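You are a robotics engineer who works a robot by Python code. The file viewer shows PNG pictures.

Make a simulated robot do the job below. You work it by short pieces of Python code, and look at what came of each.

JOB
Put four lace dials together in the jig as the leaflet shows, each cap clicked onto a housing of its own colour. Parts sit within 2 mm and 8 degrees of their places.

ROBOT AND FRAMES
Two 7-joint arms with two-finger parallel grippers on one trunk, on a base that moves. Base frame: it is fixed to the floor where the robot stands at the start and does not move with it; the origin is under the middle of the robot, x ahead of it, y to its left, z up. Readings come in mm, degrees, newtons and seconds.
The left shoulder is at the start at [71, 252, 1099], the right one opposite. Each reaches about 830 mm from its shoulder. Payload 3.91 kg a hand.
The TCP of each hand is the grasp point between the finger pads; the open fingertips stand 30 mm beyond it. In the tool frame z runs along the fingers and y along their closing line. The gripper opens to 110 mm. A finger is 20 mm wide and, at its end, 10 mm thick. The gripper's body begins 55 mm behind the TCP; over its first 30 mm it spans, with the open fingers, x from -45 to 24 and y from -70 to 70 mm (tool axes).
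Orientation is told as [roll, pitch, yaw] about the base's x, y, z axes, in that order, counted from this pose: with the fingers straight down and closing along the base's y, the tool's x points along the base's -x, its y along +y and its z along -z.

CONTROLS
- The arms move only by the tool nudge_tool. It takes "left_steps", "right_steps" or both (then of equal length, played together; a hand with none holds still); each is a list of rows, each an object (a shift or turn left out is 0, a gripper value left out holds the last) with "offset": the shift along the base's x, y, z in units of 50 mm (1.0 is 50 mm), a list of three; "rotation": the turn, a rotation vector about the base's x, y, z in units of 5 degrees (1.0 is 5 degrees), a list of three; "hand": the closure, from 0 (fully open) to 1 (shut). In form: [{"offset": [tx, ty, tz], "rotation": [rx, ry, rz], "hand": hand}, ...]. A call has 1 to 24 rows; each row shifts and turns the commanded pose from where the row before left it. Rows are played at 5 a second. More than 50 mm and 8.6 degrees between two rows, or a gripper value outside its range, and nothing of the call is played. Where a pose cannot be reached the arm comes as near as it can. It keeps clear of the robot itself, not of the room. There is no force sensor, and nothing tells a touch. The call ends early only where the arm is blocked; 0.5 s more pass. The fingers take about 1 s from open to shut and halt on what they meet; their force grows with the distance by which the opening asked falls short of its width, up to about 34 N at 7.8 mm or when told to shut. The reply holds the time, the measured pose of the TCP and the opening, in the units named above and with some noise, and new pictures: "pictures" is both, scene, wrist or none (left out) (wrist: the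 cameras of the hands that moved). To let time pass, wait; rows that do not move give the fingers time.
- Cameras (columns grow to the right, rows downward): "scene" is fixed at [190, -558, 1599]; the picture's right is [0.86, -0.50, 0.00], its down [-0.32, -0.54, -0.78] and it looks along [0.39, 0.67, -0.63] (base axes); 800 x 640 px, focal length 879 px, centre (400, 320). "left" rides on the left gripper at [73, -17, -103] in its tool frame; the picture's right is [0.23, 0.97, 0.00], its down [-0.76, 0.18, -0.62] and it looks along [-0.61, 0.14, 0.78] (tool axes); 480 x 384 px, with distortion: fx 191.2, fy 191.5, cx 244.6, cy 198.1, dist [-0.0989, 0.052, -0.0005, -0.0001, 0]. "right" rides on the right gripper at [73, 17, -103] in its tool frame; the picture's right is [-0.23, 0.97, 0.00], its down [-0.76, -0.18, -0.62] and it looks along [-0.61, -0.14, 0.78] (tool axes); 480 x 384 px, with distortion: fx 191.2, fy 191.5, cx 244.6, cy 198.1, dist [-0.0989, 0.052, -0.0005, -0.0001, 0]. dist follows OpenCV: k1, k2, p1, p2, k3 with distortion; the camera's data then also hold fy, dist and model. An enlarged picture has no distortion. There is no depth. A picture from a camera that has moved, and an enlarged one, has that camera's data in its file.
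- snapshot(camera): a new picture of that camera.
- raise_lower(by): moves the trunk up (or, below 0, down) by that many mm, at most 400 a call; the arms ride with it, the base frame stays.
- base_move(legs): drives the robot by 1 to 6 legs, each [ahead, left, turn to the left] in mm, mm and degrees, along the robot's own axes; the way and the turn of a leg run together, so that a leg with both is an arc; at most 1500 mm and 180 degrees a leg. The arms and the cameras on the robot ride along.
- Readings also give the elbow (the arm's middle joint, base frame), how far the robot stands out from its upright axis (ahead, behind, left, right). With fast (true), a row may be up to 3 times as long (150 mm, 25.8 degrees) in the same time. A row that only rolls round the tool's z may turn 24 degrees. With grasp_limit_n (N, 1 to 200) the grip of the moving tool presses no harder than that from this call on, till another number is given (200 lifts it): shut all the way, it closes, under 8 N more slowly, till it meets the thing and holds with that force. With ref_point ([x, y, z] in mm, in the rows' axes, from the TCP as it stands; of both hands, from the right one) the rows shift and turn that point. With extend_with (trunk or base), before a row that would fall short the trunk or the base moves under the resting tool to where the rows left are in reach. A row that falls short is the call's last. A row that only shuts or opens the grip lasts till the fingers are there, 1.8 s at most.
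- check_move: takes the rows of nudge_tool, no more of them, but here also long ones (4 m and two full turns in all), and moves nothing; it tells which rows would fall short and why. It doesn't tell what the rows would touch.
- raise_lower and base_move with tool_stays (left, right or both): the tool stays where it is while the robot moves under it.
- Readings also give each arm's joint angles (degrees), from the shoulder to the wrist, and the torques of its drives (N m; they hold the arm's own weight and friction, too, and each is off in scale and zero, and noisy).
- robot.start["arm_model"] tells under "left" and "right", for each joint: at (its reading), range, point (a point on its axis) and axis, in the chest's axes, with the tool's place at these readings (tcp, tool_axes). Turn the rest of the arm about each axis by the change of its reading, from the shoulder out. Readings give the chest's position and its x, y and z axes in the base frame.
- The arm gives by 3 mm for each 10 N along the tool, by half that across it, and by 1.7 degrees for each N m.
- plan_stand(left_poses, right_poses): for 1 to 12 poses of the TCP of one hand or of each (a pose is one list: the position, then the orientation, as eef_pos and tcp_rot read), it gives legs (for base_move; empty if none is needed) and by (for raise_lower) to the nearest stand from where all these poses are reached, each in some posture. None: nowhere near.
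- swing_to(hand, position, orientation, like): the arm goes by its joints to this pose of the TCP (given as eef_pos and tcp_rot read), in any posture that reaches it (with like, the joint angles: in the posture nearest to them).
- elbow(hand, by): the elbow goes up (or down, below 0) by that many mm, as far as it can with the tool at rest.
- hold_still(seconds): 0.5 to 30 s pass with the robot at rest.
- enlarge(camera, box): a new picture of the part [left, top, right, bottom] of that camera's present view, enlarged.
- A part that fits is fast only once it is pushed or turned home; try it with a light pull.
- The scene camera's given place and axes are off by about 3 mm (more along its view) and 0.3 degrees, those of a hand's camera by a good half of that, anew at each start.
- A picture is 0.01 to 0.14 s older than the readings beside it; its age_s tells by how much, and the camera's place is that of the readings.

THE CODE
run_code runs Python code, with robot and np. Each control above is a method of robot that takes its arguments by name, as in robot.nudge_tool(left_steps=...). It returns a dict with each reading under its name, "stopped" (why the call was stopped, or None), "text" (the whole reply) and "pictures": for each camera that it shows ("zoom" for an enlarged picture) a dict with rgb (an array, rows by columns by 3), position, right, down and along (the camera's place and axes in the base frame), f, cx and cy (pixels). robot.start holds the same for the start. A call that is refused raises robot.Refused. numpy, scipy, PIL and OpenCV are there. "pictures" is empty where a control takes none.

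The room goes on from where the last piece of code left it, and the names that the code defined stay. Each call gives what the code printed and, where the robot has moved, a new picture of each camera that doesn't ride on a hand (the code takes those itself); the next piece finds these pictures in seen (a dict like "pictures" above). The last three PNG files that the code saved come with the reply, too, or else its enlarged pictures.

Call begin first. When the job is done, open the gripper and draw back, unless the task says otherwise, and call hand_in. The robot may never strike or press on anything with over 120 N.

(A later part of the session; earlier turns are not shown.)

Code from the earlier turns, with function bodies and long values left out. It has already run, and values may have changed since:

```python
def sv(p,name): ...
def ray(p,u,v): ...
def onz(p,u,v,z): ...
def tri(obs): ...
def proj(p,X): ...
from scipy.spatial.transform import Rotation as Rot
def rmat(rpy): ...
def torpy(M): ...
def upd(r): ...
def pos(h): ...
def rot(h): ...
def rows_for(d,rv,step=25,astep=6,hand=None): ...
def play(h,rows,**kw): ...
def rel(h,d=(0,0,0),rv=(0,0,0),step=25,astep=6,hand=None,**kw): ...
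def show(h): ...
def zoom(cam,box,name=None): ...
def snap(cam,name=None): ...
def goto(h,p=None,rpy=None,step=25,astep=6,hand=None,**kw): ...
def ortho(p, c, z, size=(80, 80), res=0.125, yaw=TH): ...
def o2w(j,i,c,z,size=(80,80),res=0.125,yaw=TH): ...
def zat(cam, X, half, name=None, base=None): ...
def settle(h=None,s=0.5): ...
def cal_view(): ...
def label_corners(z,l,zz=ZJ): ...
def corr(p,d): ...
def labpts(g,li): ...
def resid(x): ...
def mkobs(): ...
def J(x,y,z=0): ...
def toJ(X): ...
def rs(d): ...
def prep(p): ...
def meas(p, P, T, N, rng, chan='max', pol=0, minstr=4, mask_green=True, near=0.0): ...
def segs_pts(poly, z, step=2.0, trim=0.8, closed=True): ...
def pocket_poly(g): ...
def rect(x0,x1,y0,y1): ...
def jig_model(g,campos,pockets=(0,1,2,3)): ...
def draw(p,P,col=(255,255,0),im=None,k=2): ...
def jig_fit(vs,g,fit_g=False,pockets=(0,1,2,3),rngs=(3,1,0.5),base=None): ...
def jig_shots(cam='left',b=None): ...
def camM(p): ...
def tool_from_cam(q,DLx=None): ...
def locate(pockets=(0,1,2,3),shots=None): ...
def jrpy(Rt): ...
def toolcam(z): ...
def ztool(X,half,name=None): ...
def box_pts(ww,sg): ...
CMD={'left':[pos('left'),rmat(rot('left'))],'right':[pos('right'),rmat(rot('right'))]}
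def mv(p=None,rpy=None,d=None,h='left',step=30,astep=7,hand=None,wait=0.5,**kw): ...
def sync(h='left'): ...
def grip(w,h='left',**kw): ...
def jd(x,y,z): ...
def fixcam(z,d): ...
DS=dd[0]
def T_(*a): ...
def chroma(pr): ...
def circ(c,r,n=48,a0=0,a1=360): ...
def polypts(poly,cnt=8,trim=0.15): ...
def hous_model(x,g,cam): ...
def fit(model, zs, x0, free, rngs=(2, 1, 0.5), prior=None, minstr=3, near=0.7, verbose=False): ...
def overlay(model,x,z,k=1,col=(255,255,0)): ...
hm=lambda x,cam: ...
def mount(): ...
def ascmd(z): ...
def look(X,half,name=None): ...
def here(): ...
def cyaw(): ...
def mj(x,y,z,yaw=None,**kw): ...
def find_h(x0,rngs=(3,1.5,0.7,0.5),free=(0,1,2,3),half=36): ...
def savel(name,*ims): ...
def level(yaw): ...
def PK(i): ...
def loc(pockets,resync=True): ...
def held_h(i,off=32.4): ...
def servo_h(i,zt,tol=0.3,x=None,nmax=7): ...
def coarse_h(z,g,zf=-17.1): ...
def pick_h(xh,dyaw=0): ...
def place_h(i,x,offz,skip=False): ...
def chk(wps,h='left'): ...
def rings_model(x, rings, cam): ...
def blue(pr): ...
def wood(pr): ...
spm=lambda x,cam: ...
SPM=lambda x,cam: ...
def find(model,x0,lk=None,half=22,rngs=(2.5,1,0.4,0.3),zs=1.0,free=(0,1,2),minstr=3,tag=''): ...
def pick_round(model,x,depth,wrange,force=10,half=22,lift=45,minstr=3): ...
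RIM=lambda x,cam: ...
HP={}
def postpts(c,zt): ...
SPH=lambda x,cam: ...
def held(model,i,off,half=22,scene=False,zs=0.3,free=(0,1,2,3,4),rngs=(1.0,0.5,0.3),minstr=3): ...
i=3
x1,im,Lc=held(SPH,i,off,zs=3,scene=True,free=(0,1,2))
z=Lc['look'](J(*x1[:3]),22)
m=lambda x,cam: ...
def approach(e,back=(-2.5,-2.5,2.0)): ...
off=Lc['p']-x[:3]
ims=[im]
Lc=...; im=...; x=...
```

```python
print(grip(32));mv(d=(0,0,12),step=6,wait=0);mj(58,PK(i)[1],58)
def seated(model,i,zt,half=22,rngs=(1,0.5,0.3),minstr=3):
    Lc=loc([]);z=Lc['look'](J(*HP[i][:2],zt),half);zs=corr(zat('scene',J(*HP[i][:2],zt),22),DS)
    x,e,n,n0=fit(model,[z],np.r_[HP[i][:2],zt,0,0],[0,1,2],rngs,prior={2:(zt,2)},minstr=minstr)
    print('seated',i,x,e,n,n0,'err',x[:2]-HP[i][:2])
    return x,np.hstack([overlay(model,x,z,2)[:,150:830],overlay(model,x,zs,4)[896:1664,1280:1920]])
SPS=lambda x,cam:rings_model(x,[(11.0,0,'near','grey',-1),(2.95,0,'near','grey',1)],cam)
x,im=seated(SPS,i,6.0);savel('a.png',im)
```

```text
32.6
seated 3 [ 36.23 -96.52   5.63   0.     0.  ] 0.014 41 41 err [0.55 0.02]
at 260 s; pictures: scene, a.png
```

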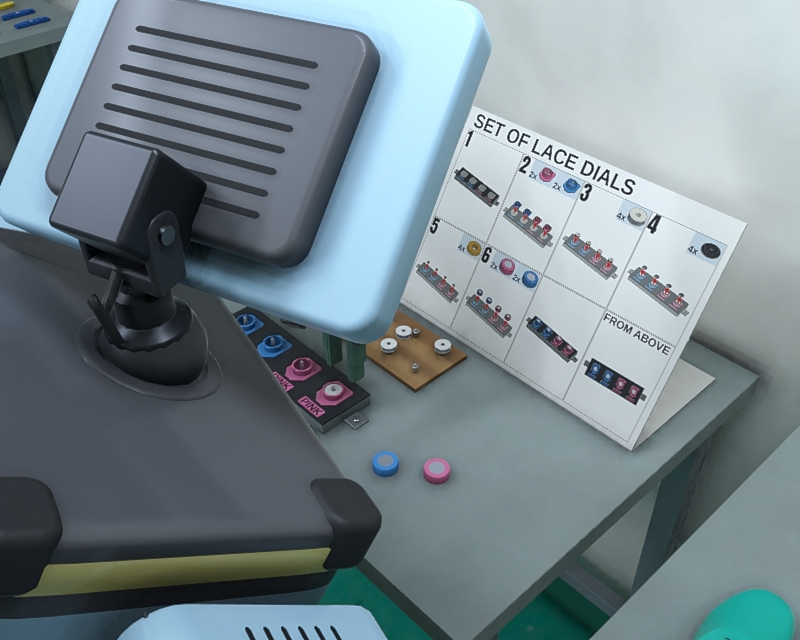

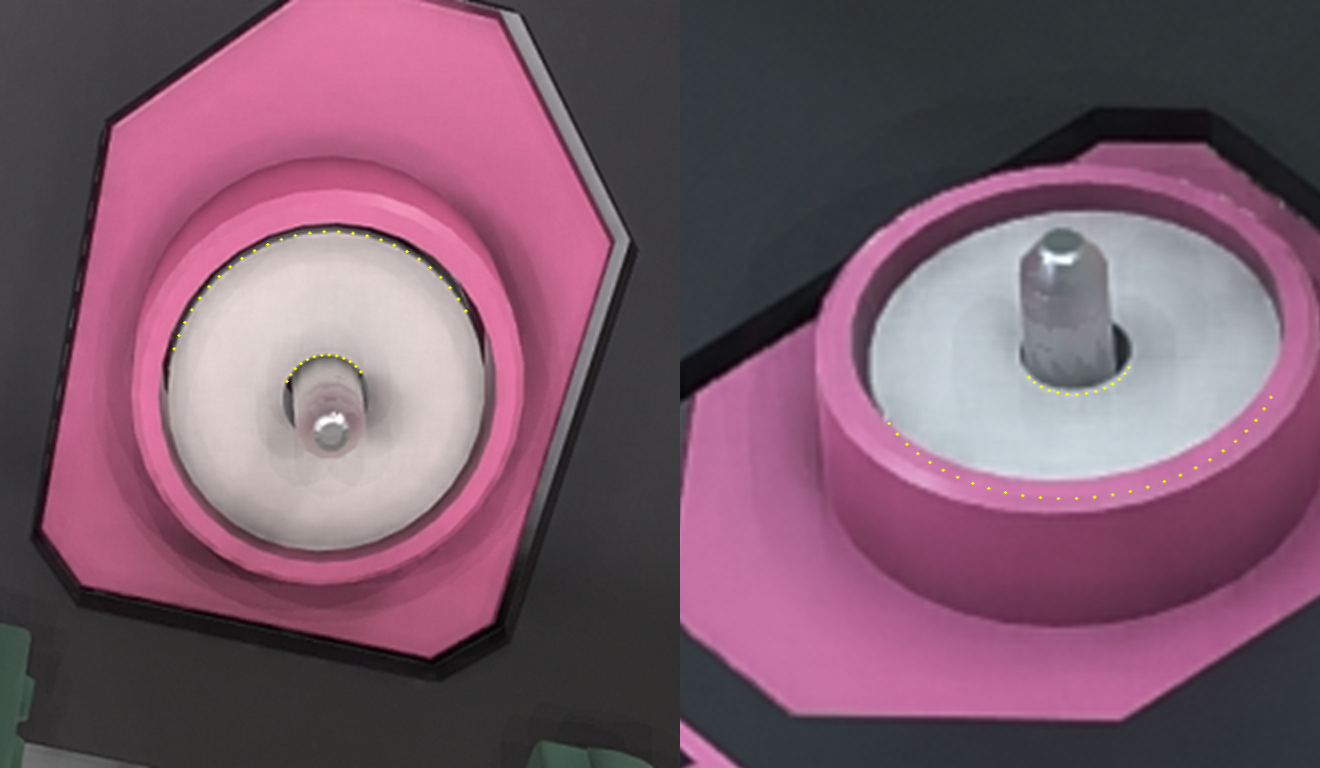

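```python
def centre(model,i,off,ztop,tol,x=None,nmax=9,**kw):
    if x is None: x,im,Lc=held(model,i,off,free=(0,1,2),**kw)
    else: im=Lc=None
    for k in range(nmax):
        e=np.r_[HP[i][:2],ztop]-x[:3]
        if Lc is not None and np.hypot(*e[:2])<tol and abs(e[2])<0.9: return x,im,Lc,True
        g=0.7 if np.hypot(*e[:2])<1 else 1
        mv(d=jd(g*e[0],g*e[1],e[2] if abs(e[2])>0.6 else 0),step=4)
        x,im,Lc=held(model,i,off,free=(0,1,2),**kw)
    return x,im,Lc,np.hypot(*(HP[i][:2]-x[:2]))<tol
def to_post(model,i,off,thick,**kw):
    mj(*(np.r_[HP[i][:2],thick+30]+off),0);level(0);mj(*(np.r_[HP[i][:2],thick+17.2]+off),step=8)
    x,im,Lc=held(model,i,off,zs=1,**kw)
    return x,im,Lc['p']-x[:3]
def thread_spool(i,x,off):
    x,im,Lc,ok=centre(SPH,i,off,23.7,0.45,x)
    if not ok: return False,im
    mv(d=(0,0,16.8-x[2]),step=2);x,im,Lc=held(SPH,i,off,free=(0,1,2))
    if np.abs(Lc['p']-x[:3]-off).max()>0.5: return False,im
    if np.hypot(*(x[:2]-HP[i][:2]))>0.4:
        x,im,Lc,ok=centre(SPH,i,off,16.8,0.4,x,nmax=6)
        if not ok: return False,im
    mv(d=(0,0,39.0-Lc['p'][2]),step=2);x,im,Lc=held(SPH,i,off)
    if np.abs(Lc['p']-x[:3]-off).max()>0.6 or np.abs(x[3:]).max()>3 or Lc['p'][2]>40: return False,im
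    print(grip(32));mv(d=(0,0,12),step=6,wait=0);mj(58,PK(i)[1],58)
    x,im=seated(SPS,i,6.0);return True,im
def get_spool(g,yaw=0):
    mj(here()[0],here()[1],max(here()[2],60));mj(g[0],g[1],60,yaw);mj(g[0],g[1],g[2]+48);level(yaw)
    xs,im=find(SPH,g,rngs=(2.5,1,0.5,0.3),zs=0.7);assert np.abs(xs[:3]-g).max()<3
    return pick_round(SPH,xs,3.2,(19,23))
off,im,im2=get_spool(np.array([149.8,-78,6.7]))
i=2
x,im3,off=to_post(SPH,i,off,7);savel('a.png',im[:,150:830],im3)
```

```text
part [149.63 -77.46   5.46   0.     0.  ] 0.019 126 126 tcp-part [ 0.17 -0.54 49.24]
 part [150.19 -77.2    6.01   0.     0.  ] 0.017 126 126 tcp-part [-0.56 -0.26 33.45]
 part [149.72 -76.93   6.     0.     0.  ] 0.02 125 126 tcp-part [ 0.47 -0.27 26.81]
w 21.4
 part [149.68 -76.97  50.87  -0.31  -0.21] 0.03 106 114 tcp-part [ 0.51 -0.23 26.94]
left [629.3 236.8 895. ] [ 0.3  0.1 13.4] 21.4 t 271.4
tcp [ 35.63 -33.34  50.83] dev [-0.95 -0.76 -0.31] 0.015 255 | held [ 35.23 -33.34  24.08  -0.65  -0.63] 0.022 111 112 | off [ 0.4   0.   26.75] | err [-0.84 -0.99]
at 276 s; pictures: scene, a.png
```

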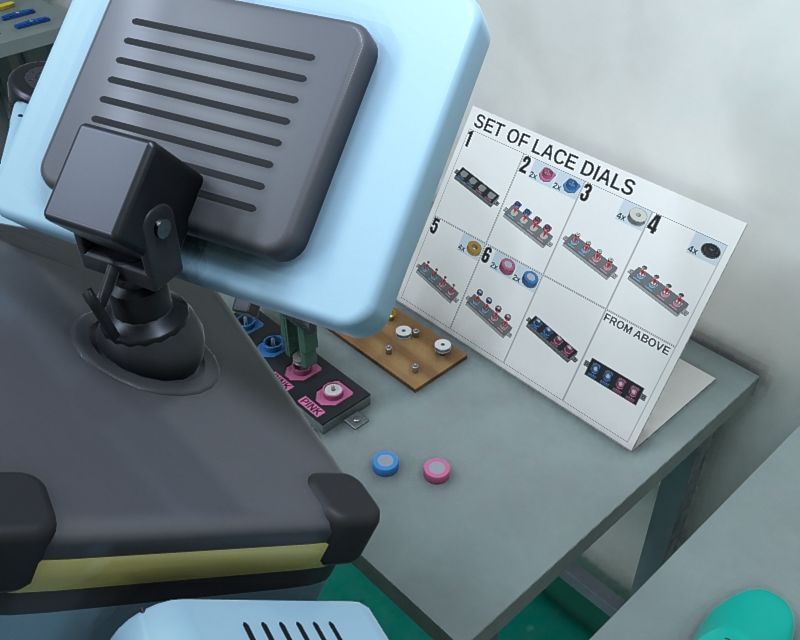

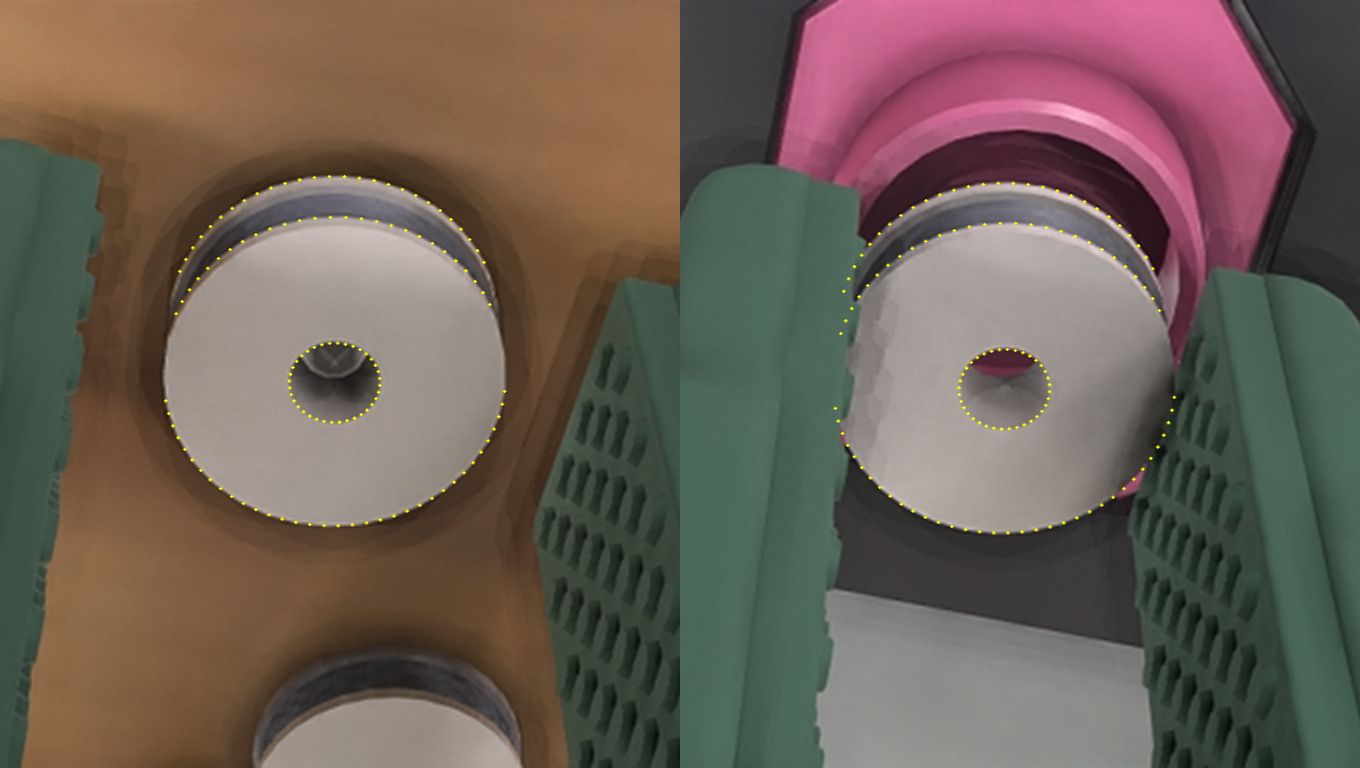

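```python
ok,im=thread_spool(i,x,off);print(ok);savel('a.png',im)
```

```text
tcp [ 37.03 -31.84  50.84] dev [-0.39 -0.25 -0.3 ] 0.017 251 | held [ 36.56 -31.9   24.26   0.     0.  ] 0.034 110 111 | off [ 0.47  0.06 26.58] | err [0.49 0.46]
tcp [ 36.31 -32.64  50.79] dev [-0.75 -0.72 -0.35] 0.015 258 | held [ 35.82 -32.69  24.24   0.     0.  ] 0.033 110 112 | off [ 0.49  0.05 26.55] | err [-0.24 -0.34]
tcp [ 35.78 -31.9   43.76] dev [-1.29  0.01  0.06] 0.016 255 | held [ 35.3  -31.96  17.19   0.     0.  ] 0.033 113 114 | off [ 0.48  0.06 26.57] | err [-0.76  0.4 ]
tcp [ 36.53 -32.64  42.72] dev [-1.07 -0.45 -0.98] 0.013 255 | held [ 36.06 -32.69  16.14   0.     0.  ] 0.032 113 114 | off [ 0.47  0.04 26.58] | err [-0.   -0.33]
tcp [ 37.19 -32.02  39.52] dev [-0.42  0.17 -0.46] 0.017 252 | held [ 36.19 -32.18  13.84  -0.81   0.53] 0.053 111 113 | off [ 1.    0.16 25.69] | err [0.13 0.17]
False
at 282 s; pictures: scene, a.png
```

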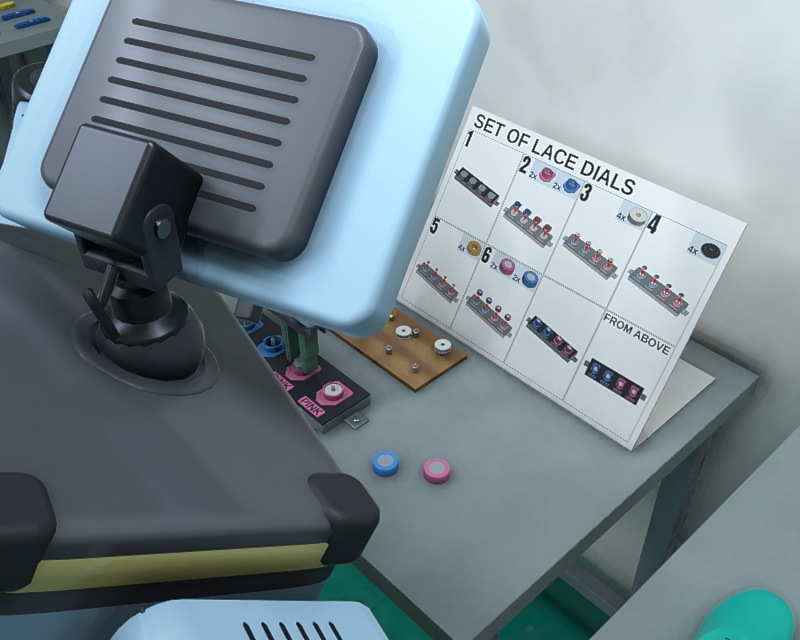

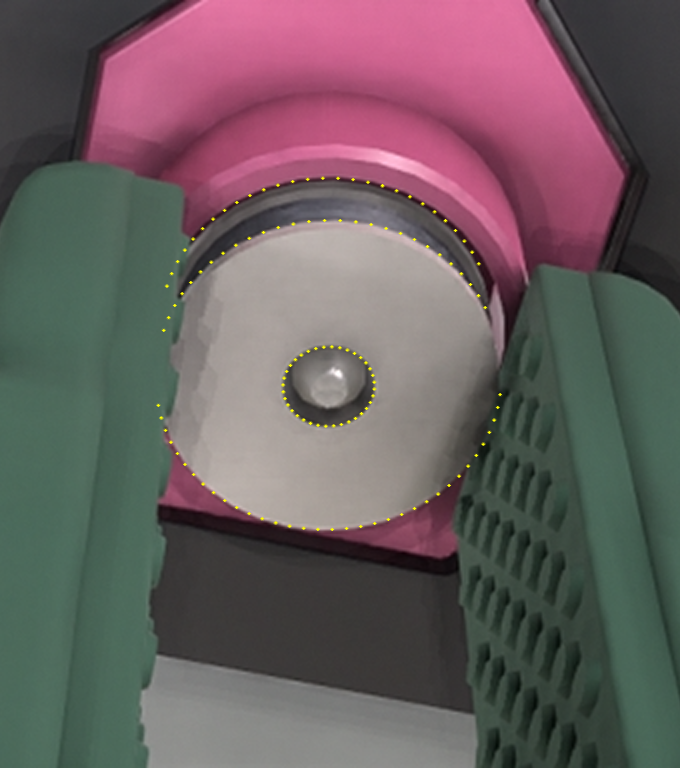

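```python
SPT=lambda x,cam:rings_model(x,[(11.0,0,'far','rgb',0),(2.95,0,'all','grey',1),(11.0,-1.22,'near','grey',-1)],cam)
x,im,Lc=held(SPT,i,off,scene=True,zs=1);savel('a.png',im)
x,im,Lc=held(SPT,i,off,zs=1,free=(0,1,2))
```

```text
tcp [ 37.19 -32.02  39.52] dev [-0.42  0.17 -0.46] 0.017 252 | held [ 36.75 -32.03  12.81  -1.02  -0.76] 0.023 129 133 | off [ 0.43  0.01 26.71] | err [0.69 0.32]
tcp [ 37.19 -32.02  39.52] dev [-0.41  0.17 -0.46] 0.016 252 | held [ 36.59 -32.09  13.13   0.     0.  ] 0.025 89 89 | off [ 0.6   0.07 26.39] | err [0.53 0.26]
at 282 s; pictures: a.png
```

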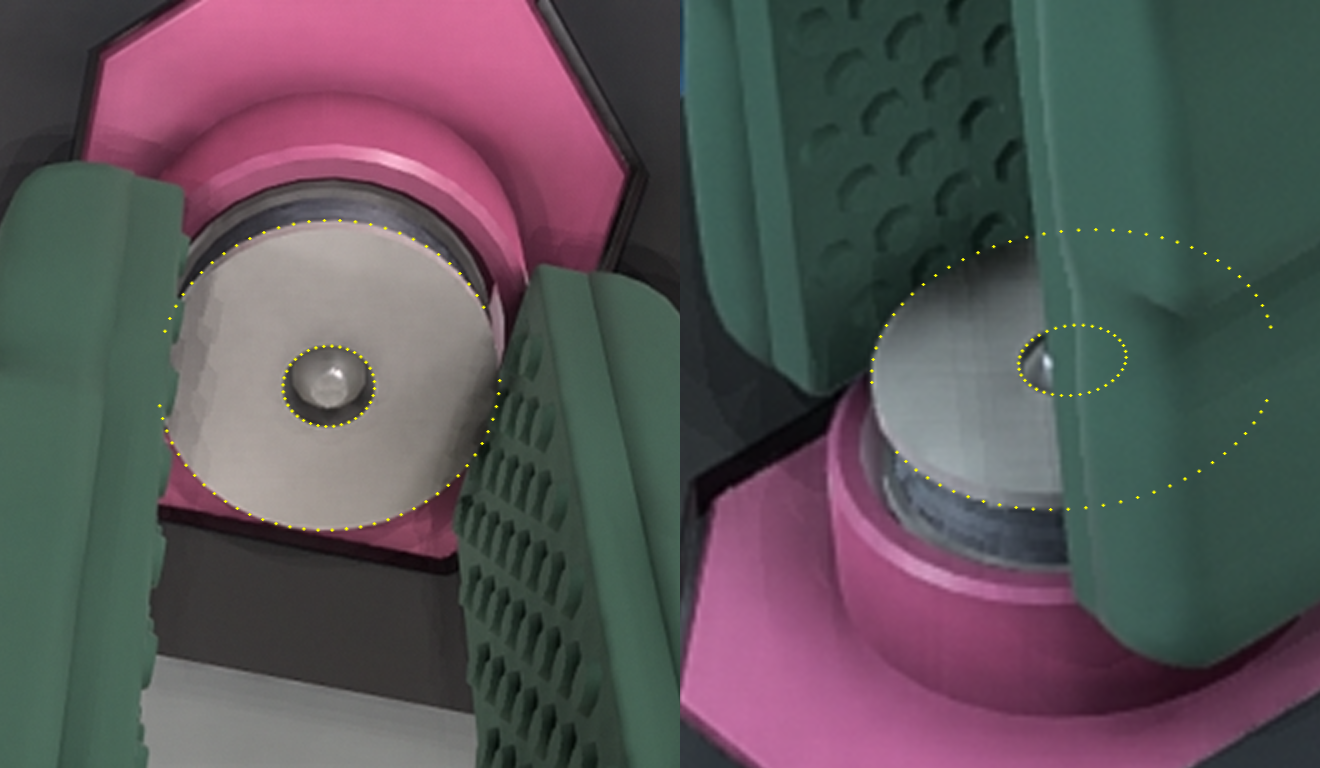

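```python
print(grip(32));mv(d=(0,0,12),step=6,wait=0);mj(58,PK(i)[1],58)
x,im0=seated(SPS,i,6.0);savel('a.png',im0)
def thread_spool(i,x,off):
    x,im,Lc,ok=centre(SPH,i,off,23.7,0.45,x)
    if not ok: return False,im
    mv(d=(0,0,16.8-x[2]),step=2);x,im,Lc=held(SPH,i,off,free=(0,1,2))
    if np.abs(Lc['p']-x[:3]-off).max()>0.5: return False,im
    if np.hypot(*(x[:2]-HP[i][:2]))>0.4:
        x,im,Lc,ok=centre(SPH,i,off,16.8,0.4,x,nmax=6)
        if not ok: return False,im
    mv(d=(0,0,38.8-Lc['p'][2]),step=2);x,im,Lc=held(SPT,i,off)
    if np.abs(Lc['p']-x[:3]-off).max()>0.6 or np.abs(x[3:]).max()>3 or Lc['p'][2]>40: return False,im
    print(grip(32));mv(d=(0,0,12),step=6,wait=0);mj(58,PK(i)[1],58)
    x,im=seated(SPS,i,6.0);return True,im
assert abs(x[2]-6)<1
off,im,im2=get_spool(np.array([201.8,-130,6.5]))
i=1
x,im3,off=to_post(SPH,i,off,7);savel('b.png',im[:,150:830],im3)
```

```text
32.6
seated 2 [ 37.17 -31.55   3.67   0.     0.  ] 0.145 22 33 err [1.11 0.8 ]
Traceback (most recent call last):
  File "code54", line 16, in <module>
    assert abs(x[2]-6)<1
           ^^^^^^^^^^^^^
AssertionError
at 285 s; pictures: scene, a.png
```

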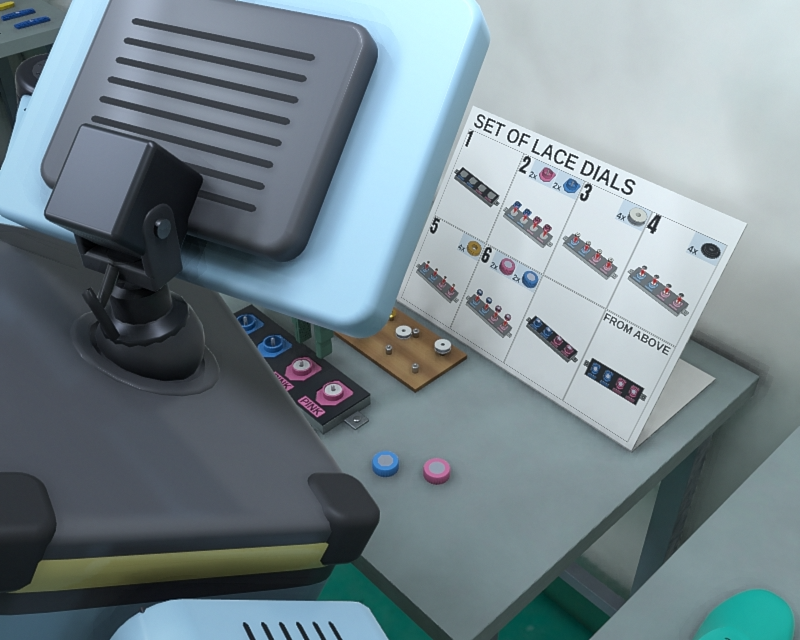

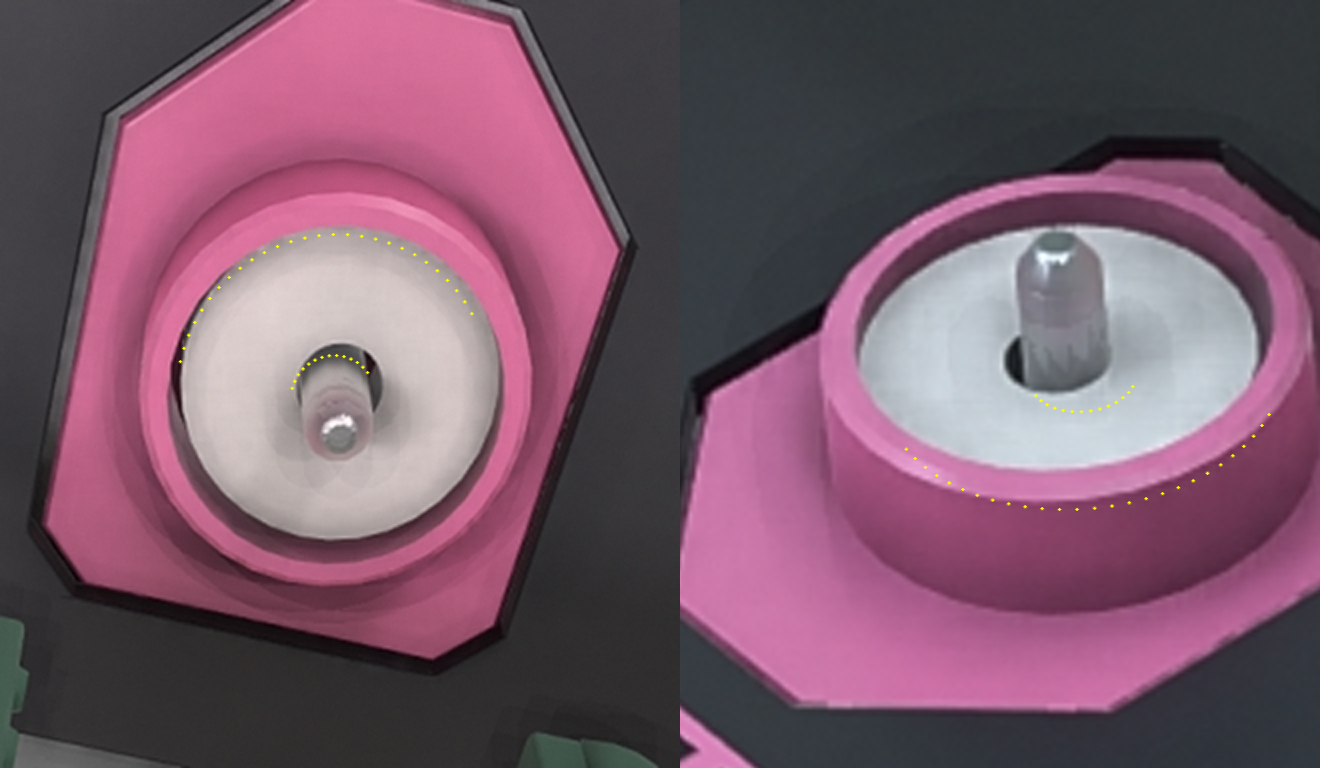

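```python
SPS=lambda x,cam:rings_model(x,[(11.0,0,'far',lambda p:p[...,1]+p[...,0]*0.5,-1),(2.95,0,'near','grey',1)],cam)
RIM2=lambda x,cam:rings_model(x,[(11.52,0,'far','grey',1),(11.52,0,'near',chroma,1)],cam)
def seated(model,i,zt,half=22,rngs=(1.5,0.6,0.3),minstr=3,scene=True,rim=RIM2):
    Lc=loc([]);z=Lc['look'](J(*HP[i][:2],zt),half);zs=corr(zat('scene',J(*HP[i][:2],zt),22),DS)
    zz=[z,zs] if scene else [z]
    if rim is not None:
        h,e,n,n0=fit(rim,zz,np.r_[HP[i][:2],8.02,0,0],[0,1],(1.5,0.6,0.3));print('rim',h,e,n,n0,'was',HP[i])
        if n>30 and e<0.06: HP[i]=h[:3]
    x,e,n,n0=fit(model,zz,np.r_[HP[i][:2],zt,0,0],[0,1,2],rngs,prior={2:(zt,2)},minstr=minstr)
    print('seated',i,x,e,n,n0,'err',x[:2]-HP[i][:2])
    return x,np.hstack([overlay(model,x,z,2)[:,150:830],overlay(model,x,zs,4)[896:1664,1280:1920]])
x,im0=seated(SPS,i,6.0);savel('a.png',im0)
assert abs(x[2]-6)<1
off,im,im2=get_spool(np.array([201.8,-130,6.5]))
i=1
x,im3,off=to_post(SPH,i,off,7);savel('b.png',im[:,150:830],im3)
```

```text
rim [ 36.01 -31.85   8.02   0.     0.  ] 0.029 126 126 was [ 36.06 -32.35   8.04]
seated 2 [ 35.52 -31.64   6.11   0.     0.  ] 0.022 100 100 err [-0.48  0.21]
 part [ 203.04 -129.46    5.72    0.      0.  ] 0.019 124 125 tcp-part [-1.24 -0.54 48.78]
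 part [ 202.72 -129.31    6.7     0.      0.  ] 0.018 126 126 tcp-part [ 0.32 -0.15 33.02]
 part [ 202.44 -129.47    6.06    0.      0.  ] 0.019 123 126 tcp-part [ 0.28  0.16 27.44]
 part [ 202.43 -129.49    6.56    0.      0.  ] 0.021 124 126 tcp-part [ 0.29  0.19 26.44]
w 21.2
 part [ 202.45 -129.34   51.64    0.77   -0.04] 0.029 107 114 tcp-part [ 0.28  0.03 26.35]
left [692.  198.8 896.6] [-0.2  0.4 13.4] 21.2 t 298.1
tcp [36.66 31.14 49.72] dev [-0.15 -0.86 -0.83] 0.013 250 | held [36.58 31.21 23.46  0.85 -0.71] 0.022 110 112 | off [ 0.08 -0.07 26.26] | err [ 0.05 -0.75]
at 303 s; pictures: scene, a.png, b.png
```

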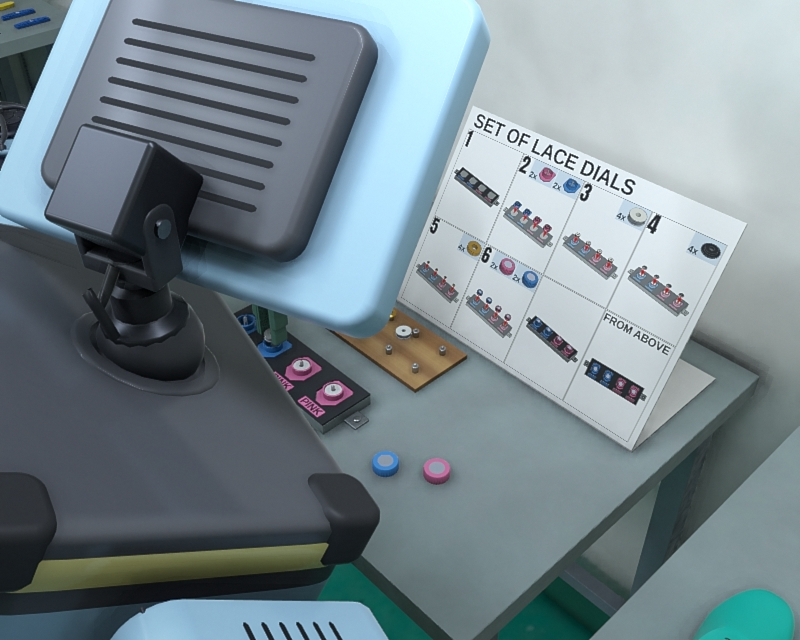

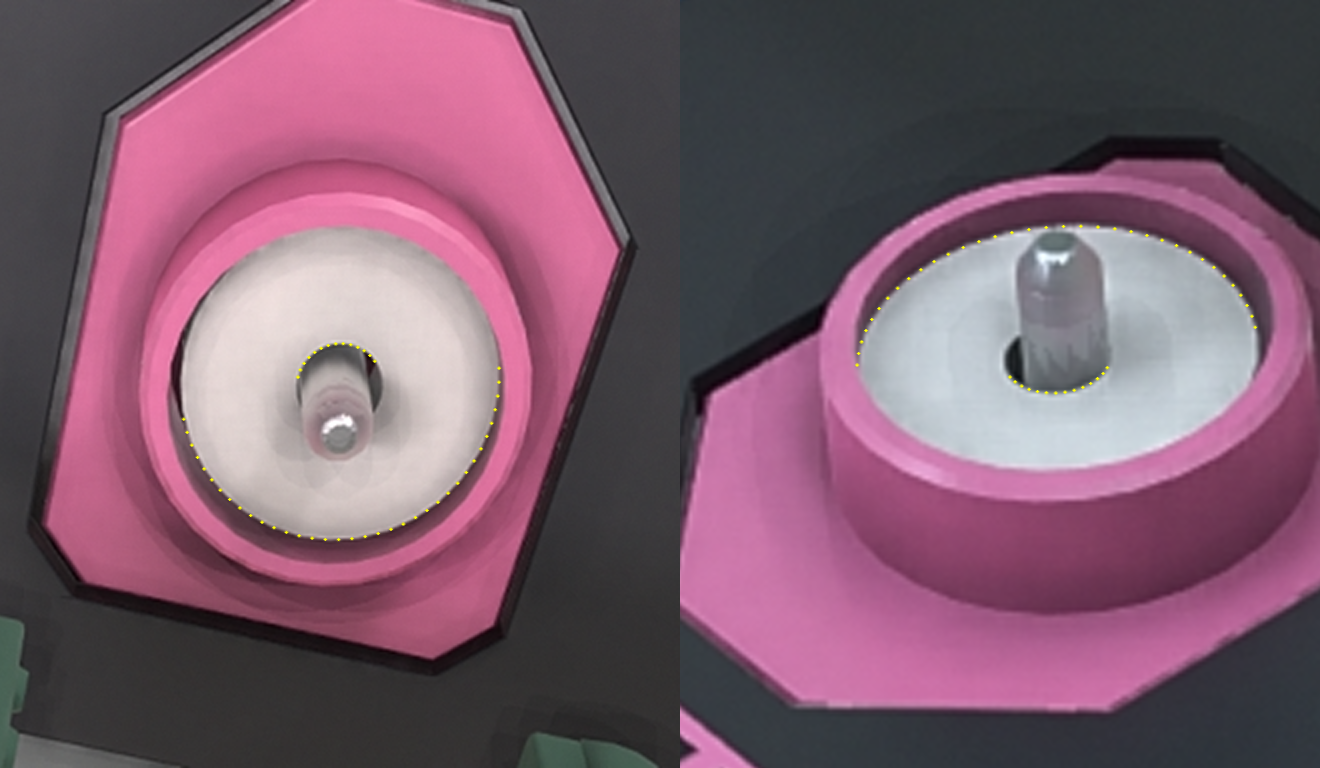

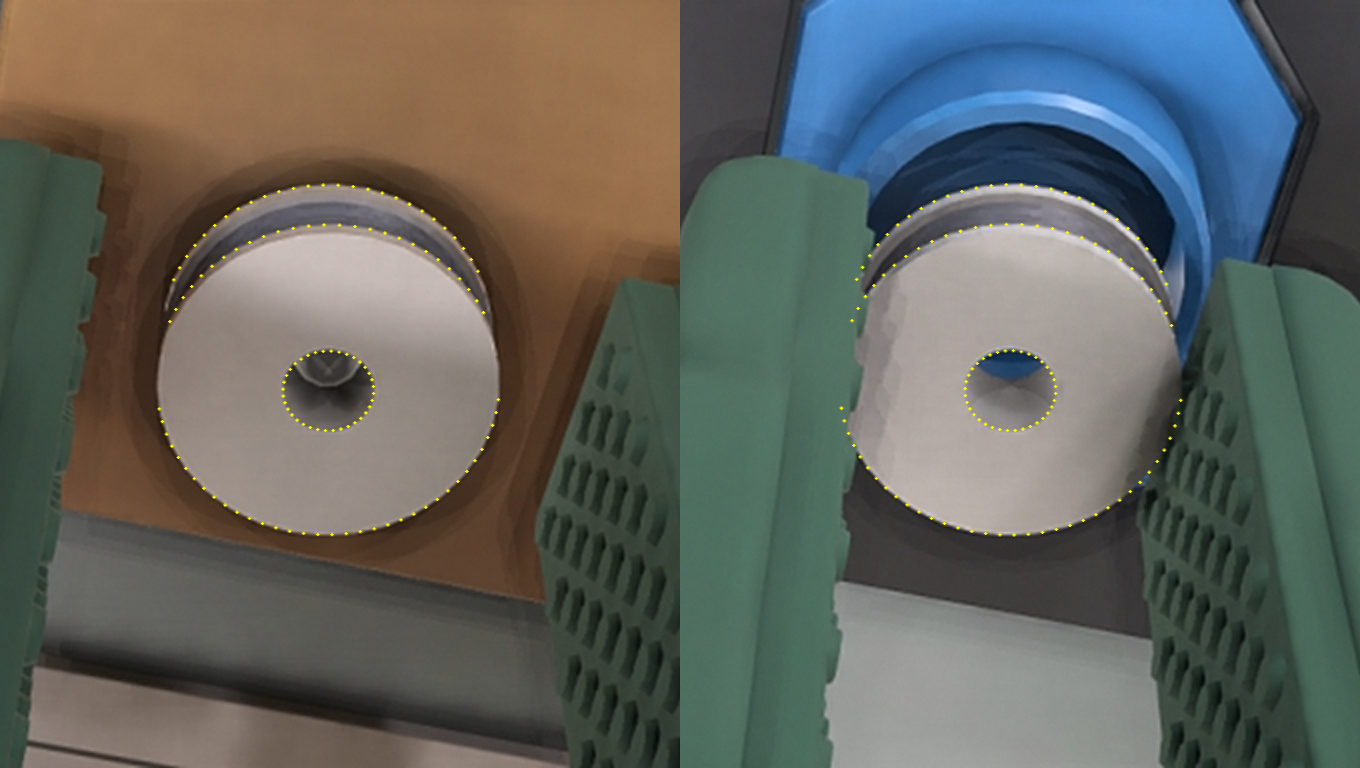

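```python
ok,im=thread_spool(i,x,off);print(ok);savel('a.png',im)
if ok:
    mj(58,32,65);mj(191.8,-63,65,0);mj(191.8,-63,65,-56);mj(191.8,-63,48);level(-56)
    xs,im=find(SPH,(191.8,-63,-3.3),rngs=(2.5,1,0.5,0.3),zs=0.7,half=45)
    z=look(J(*xs[:3]),45);im=overlay(SPH,xs,z,2)
    # outline of the open fingers at the board's height
    a=np.radians(-56);ex=np.array([np.cos(a),np.sin(a),0]);ey=np.array([-np.sin(a),np.cos(a),0])
    P=[J(*(np.r_[xs[:2],-6.5]+u*ex+s_*v*ey)) for s_ in(-1,1) for u in np.linspace(-10,10,9) for v in (16,26)]
    savel('b.png',draw(z,np.array(P),(255,0,0),im,2))
```

```text
tcp [36.69 31.16 49.76] dev [-0.09 -1.36 -0.79] 0.009 250 | held [36.45 31.2  23.87  0.    0.  ] 0.031 108 109 | off [ 0.24 -0.03 25.89] | err [-0.08 -0.77]
tcp [35.94 31.86 49.78] dev [-0.89 -1.21 -0.77] 0.01 251 | held [35.71 31.89 23.87  0.    0.  ] 0.034 107 109 | off [ 0.23 -0.04 25.91] | err [-0.82 -0.07]
tcp [36.7  32.61 49.77] dev [-0.71 -0.51 -0.78] 0.011 250 | held [36.47 32.65 23.86  0.    0.  ] 0.035 108 110 | off [ 0.23 -0.04 25.92] | err [-0.07  0.68]
tcp [37.42 31.91 49.76] dev [-0.04 -0.73 -0.79] 0.015 246 | held [37.19 31.95 23.84  0.    0.  ] 0.035 108 109 | off [ 0.23 -0.05 25.92] | err [ 0.66 -0.01]
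tcp [37.4  31.93 49.78] dev [ 0.4  -0.71 -0.77] 0.012 246 | held [37.17 31.97 23.85  0.    0.  ] 0.036 109 110 | off [ 0.22 -0.04 25.93] | err [0.64 0.  ]
tcp [35.96 31.91 49.76] dev [-0.59 -0.73 -0.79] 0.01 253 | held [35.73 31.94 23.86  0.    0.  ] 0.034 107 109 | off [ 0.23 -0.03 25.91] | err [-0.8  -0.02]
tcp [36.81 31.2  50.8 ] dev [-0.3  -1.47  0.25] 0.01 245 | held [36.57 31.24 24.89  0.    0.  ] 0.033 108 109 | off [ 0.24 -0.04 25.91] | err [ 0.04 -0.73]
tcp [36.66 32.68 48.73] dev [-0.42 -0.49 -0.63] 0.009 248 | held [36.42 32.71 22.82  0.    0.  ] 0.035 107 109 | off [ 0.24 -0.04 25.91] | err [-0.11  0.75]
tcp [37.47 31.95 49.77] dev [ 0.31 -0.69 -0.47] 0.011 248 | held [37.24 31.99 23.85  0.    0.  ] 0.034 108 109 | off [ 0.23 -0.04 25.92] | err [0.7  0.03]
False
at 311 s; pictures: scene, a.png
```

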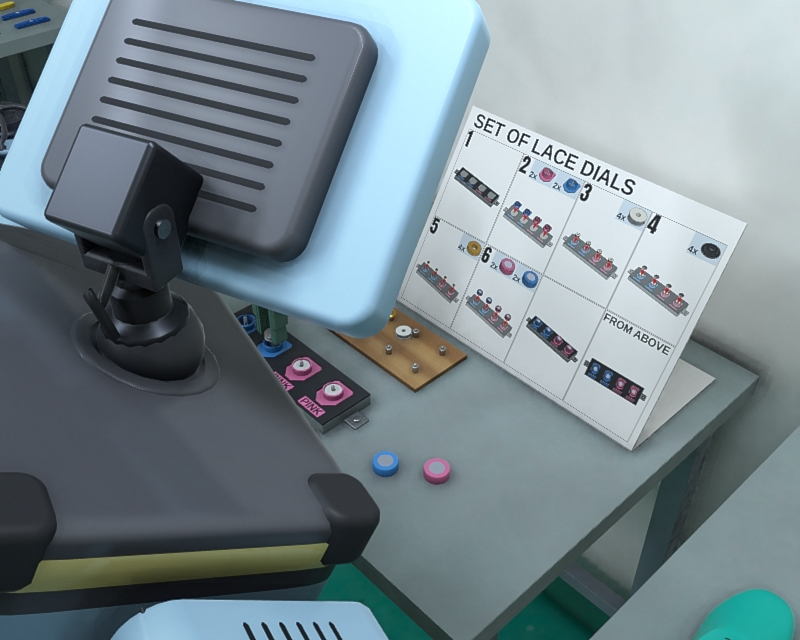

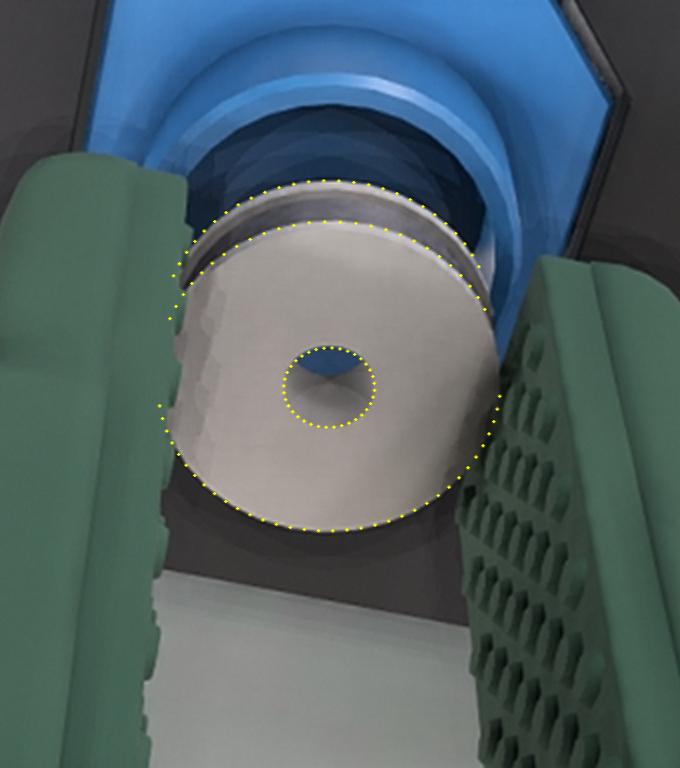

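```python
TILT=np.zeros(2)
def tilt_to(t):
    # t = (roll, pitch) about the jig's axes, added to the commanded orientation
    global TILT
    dt=np.array(t,float)-TILT;Rn=Rot.from_rotvec(jd(dt[0],dt[1],0),degrees=True).as_matrix()@CMD['left'][1]
    mv(None,torpy(Rn));TILT=np.array(t,float)
tilt_to((0,1.0));x,im,Lc=held(SPH,i,off);print(Lc['rpy'])
```

```text
tcp [36.67 31.71 49.78] dev [-0.49 -0.94 -0.46] 0.01 252 | held [36.15 31.68 23.52  0.61  0.17] 0.023 109 112 | off [ 0.52  0.03 26.26] | err [-0.39 -0.29]
[-0.    0.99  0.13]
at 312 s; pictures: scene, 1264_zoom.png, 1265_zoom.png, 1266_zoom.png
```

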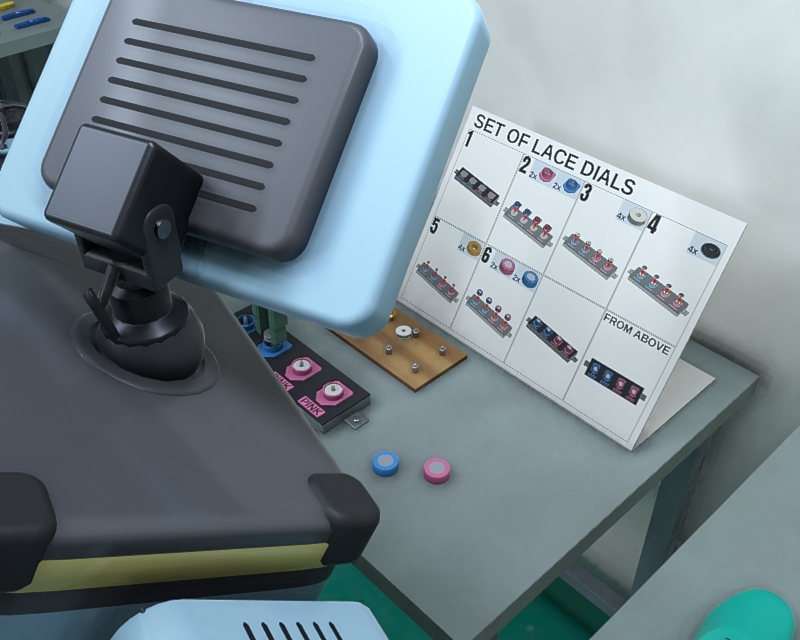

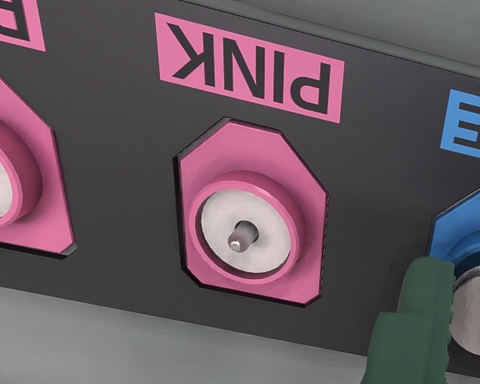

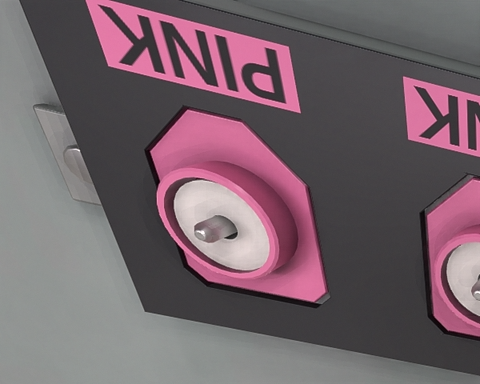

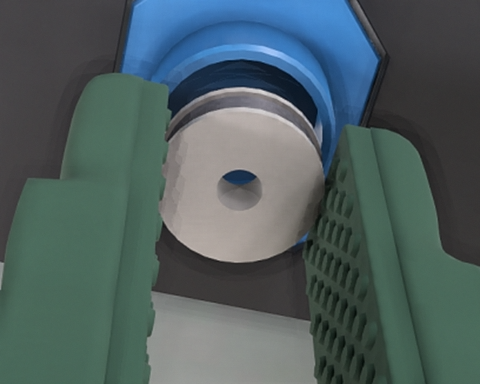

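```python
def centre(model,i,off,ztop,tol,x=None,nmax=12,Lc=None,im=None,**kw):
    devs=[]
    if x is None or Lc is None: x,im,Lc=held(model,i,off,free=(0,1,2),**kw)
    for k in range(nmax):
        devs.append(Lc['dev']);e=np.r_[HP[i][:2],ztop]-x[:3]
        if np.hypot(*e[:2])<tol and abs(e[2])<0.9: return x,im,Lc,True
        c=e+Lc['dev']-np.mean(devs,0)
        c[2]=e[2] if abs(e[2])>0.6 else 0
        ry=0.55*(-1 if cyaw()>0.8 else 1 if cyaw()<-0.8 else np.random.choice([-1,1])) if np.hypot(*e[:2])<1 else 0
        Rn=Rot.from_euler('z',ry,degrees=True).as_matrix()@CMD['left'][1]
        mv(d=jd(*c),rpy=torpy(Rn),step=4)
        x,im,Lc=held(model,i,off,free=(0,1,2),**kw)
    return x,im,Lc,np.hypot(*(HP[i][:2]-x[:2]))<tol
def thread_spool(i,x,off):
    x,im,Lc,ok=centre(SPH,i,off,23.7,0.6)
    if not ok: return False,im
    off=Lc['p']-x[:3]
    mv(d=(0,0,16.6-x[2]),step=2);x,im,Lc=held(SPH,i,off,free=(0,1,2))
    if np.abs(Lc['p']-x[:3]-off).max()>0.5: return False,im
    x,im,Lc,ok=centre(SPH,i,off,16.6,0.4,x,Lc=Lc,im=im)
    if not ok: return False,im
    mv(d=(0,0,38.8-Lc['p'][2]),step=2);x,im,Lc=held(SPT,i,off)
    if np.abs(Lc['p']-x[:3]-off).max()>0.7 or np.abs(x[3:]).max()>3 or Lc['p'][2]>40: return False,im
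    print(grip(32));mv(d=(0,0,12),step=6,wait=0);mj(58,PK(i)[1],58,0)
    x,im=seated(SPS,i,6.0);return True,im
ok,im=thread_spool(i,x,Lc['p']-x[:3]);print(ok);savel('a.png',im)
if ok:
    TILT[:]=0
    mj(58,32,65);mj(191.8,-63,65,0);mj(191.8,-63,65,-56);mj(191.8,-63,48);level(-56)
    xs,im=find(SPH,(191.8,-63,-3.3),rngs=(2.5,1,0.5,0.3),zs=0.7,half=45)
    z=look(J(*xs[:3]),45);im=overlay(SPH,xs,z,2)
    a=np.radians(-56);ex=np.array([np.cos(a),np.sin(a),0]);ey=np.array([-np.sin(a),np.cos(a),0])
    P=[J(*(np.r_[xs[:2],-6.5]+u*ex+s_*v*ey)) for s_ in(-1,1) for u in np.linspace(-10,10,9) for v in (16,26)]
    savel('b.png',draw(z,np.array(P),(255,0,0),im,2))
```

```text
tcp [36.67 31.71 49.78] dev [-0.49 -0.94 -0.45] 0.011 252 | held [36.16 31.69 23.51  0.    0.  ] 0.034 107 109 | off [ 0.51  0.02 26.27] | err [-0.38 -0.27]
tcp [36.79 31.48 42.92] dev [-0.37 -1.17 -0.4 ] 0.009 251 | held [36.28 31.47 16.66  0.    0.  ] 0.028 110 110 | off [ 0.51  0.01 26.26] | err [-0.26 -0.5 ]
tcp [37.49 32.18 42.98] dev [ 0.08 -0.96 -0.34] 0.011 248 | held [37.   32.16 16.71  0.    0.  ] 0.029 110 110 | off [ 0.5   0.02 26.27] | err [0.47 0.2 ]
tcp [36.77 32.87 43.  ] dev [-0.4  -0.18 -0.32] 0.012 245 | held [36.3  32.83 16.7   0.    0.  ] 0.03 110 111 | off [ 0.47  0.04 26.3 ] | err [-0.23  0.87]
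tcp [36.97 32.1  43.11] dev [-0.27 -0.68 -0.21] 0.01 253 | held [36.47 32.08 16.85  0.    0.  ] 0.027 110 110 | off [ 0.49  0.02 26.26] | err [-0.06  0.11]
tcp [36.83 32.2  39.52] dev [-0.41 -0.57  0.51] 0.011 251 | held [36.43 32.19 13.09  0.63 -0.06] 0.017 87 87 | off [ 0.4   0.01 26.43] | err [-0.1   0.23]
32.5
rim [36.2  31.35  8.02  0.    0.  ] 0.034 128 128 was [36.53 31.97  8.01]
seated 1 [36.13 31.28  6.11  0.    0.  ] 0.017 100 101 err [-0.07 -0.07]
True
 part [192.97 -61.71  -3.78   0.     0.  ] 0.028 124 126 tcp-part [-1.17 -1.29 51.78]
at 329 s; pictures: scene, a.png, b.png
```

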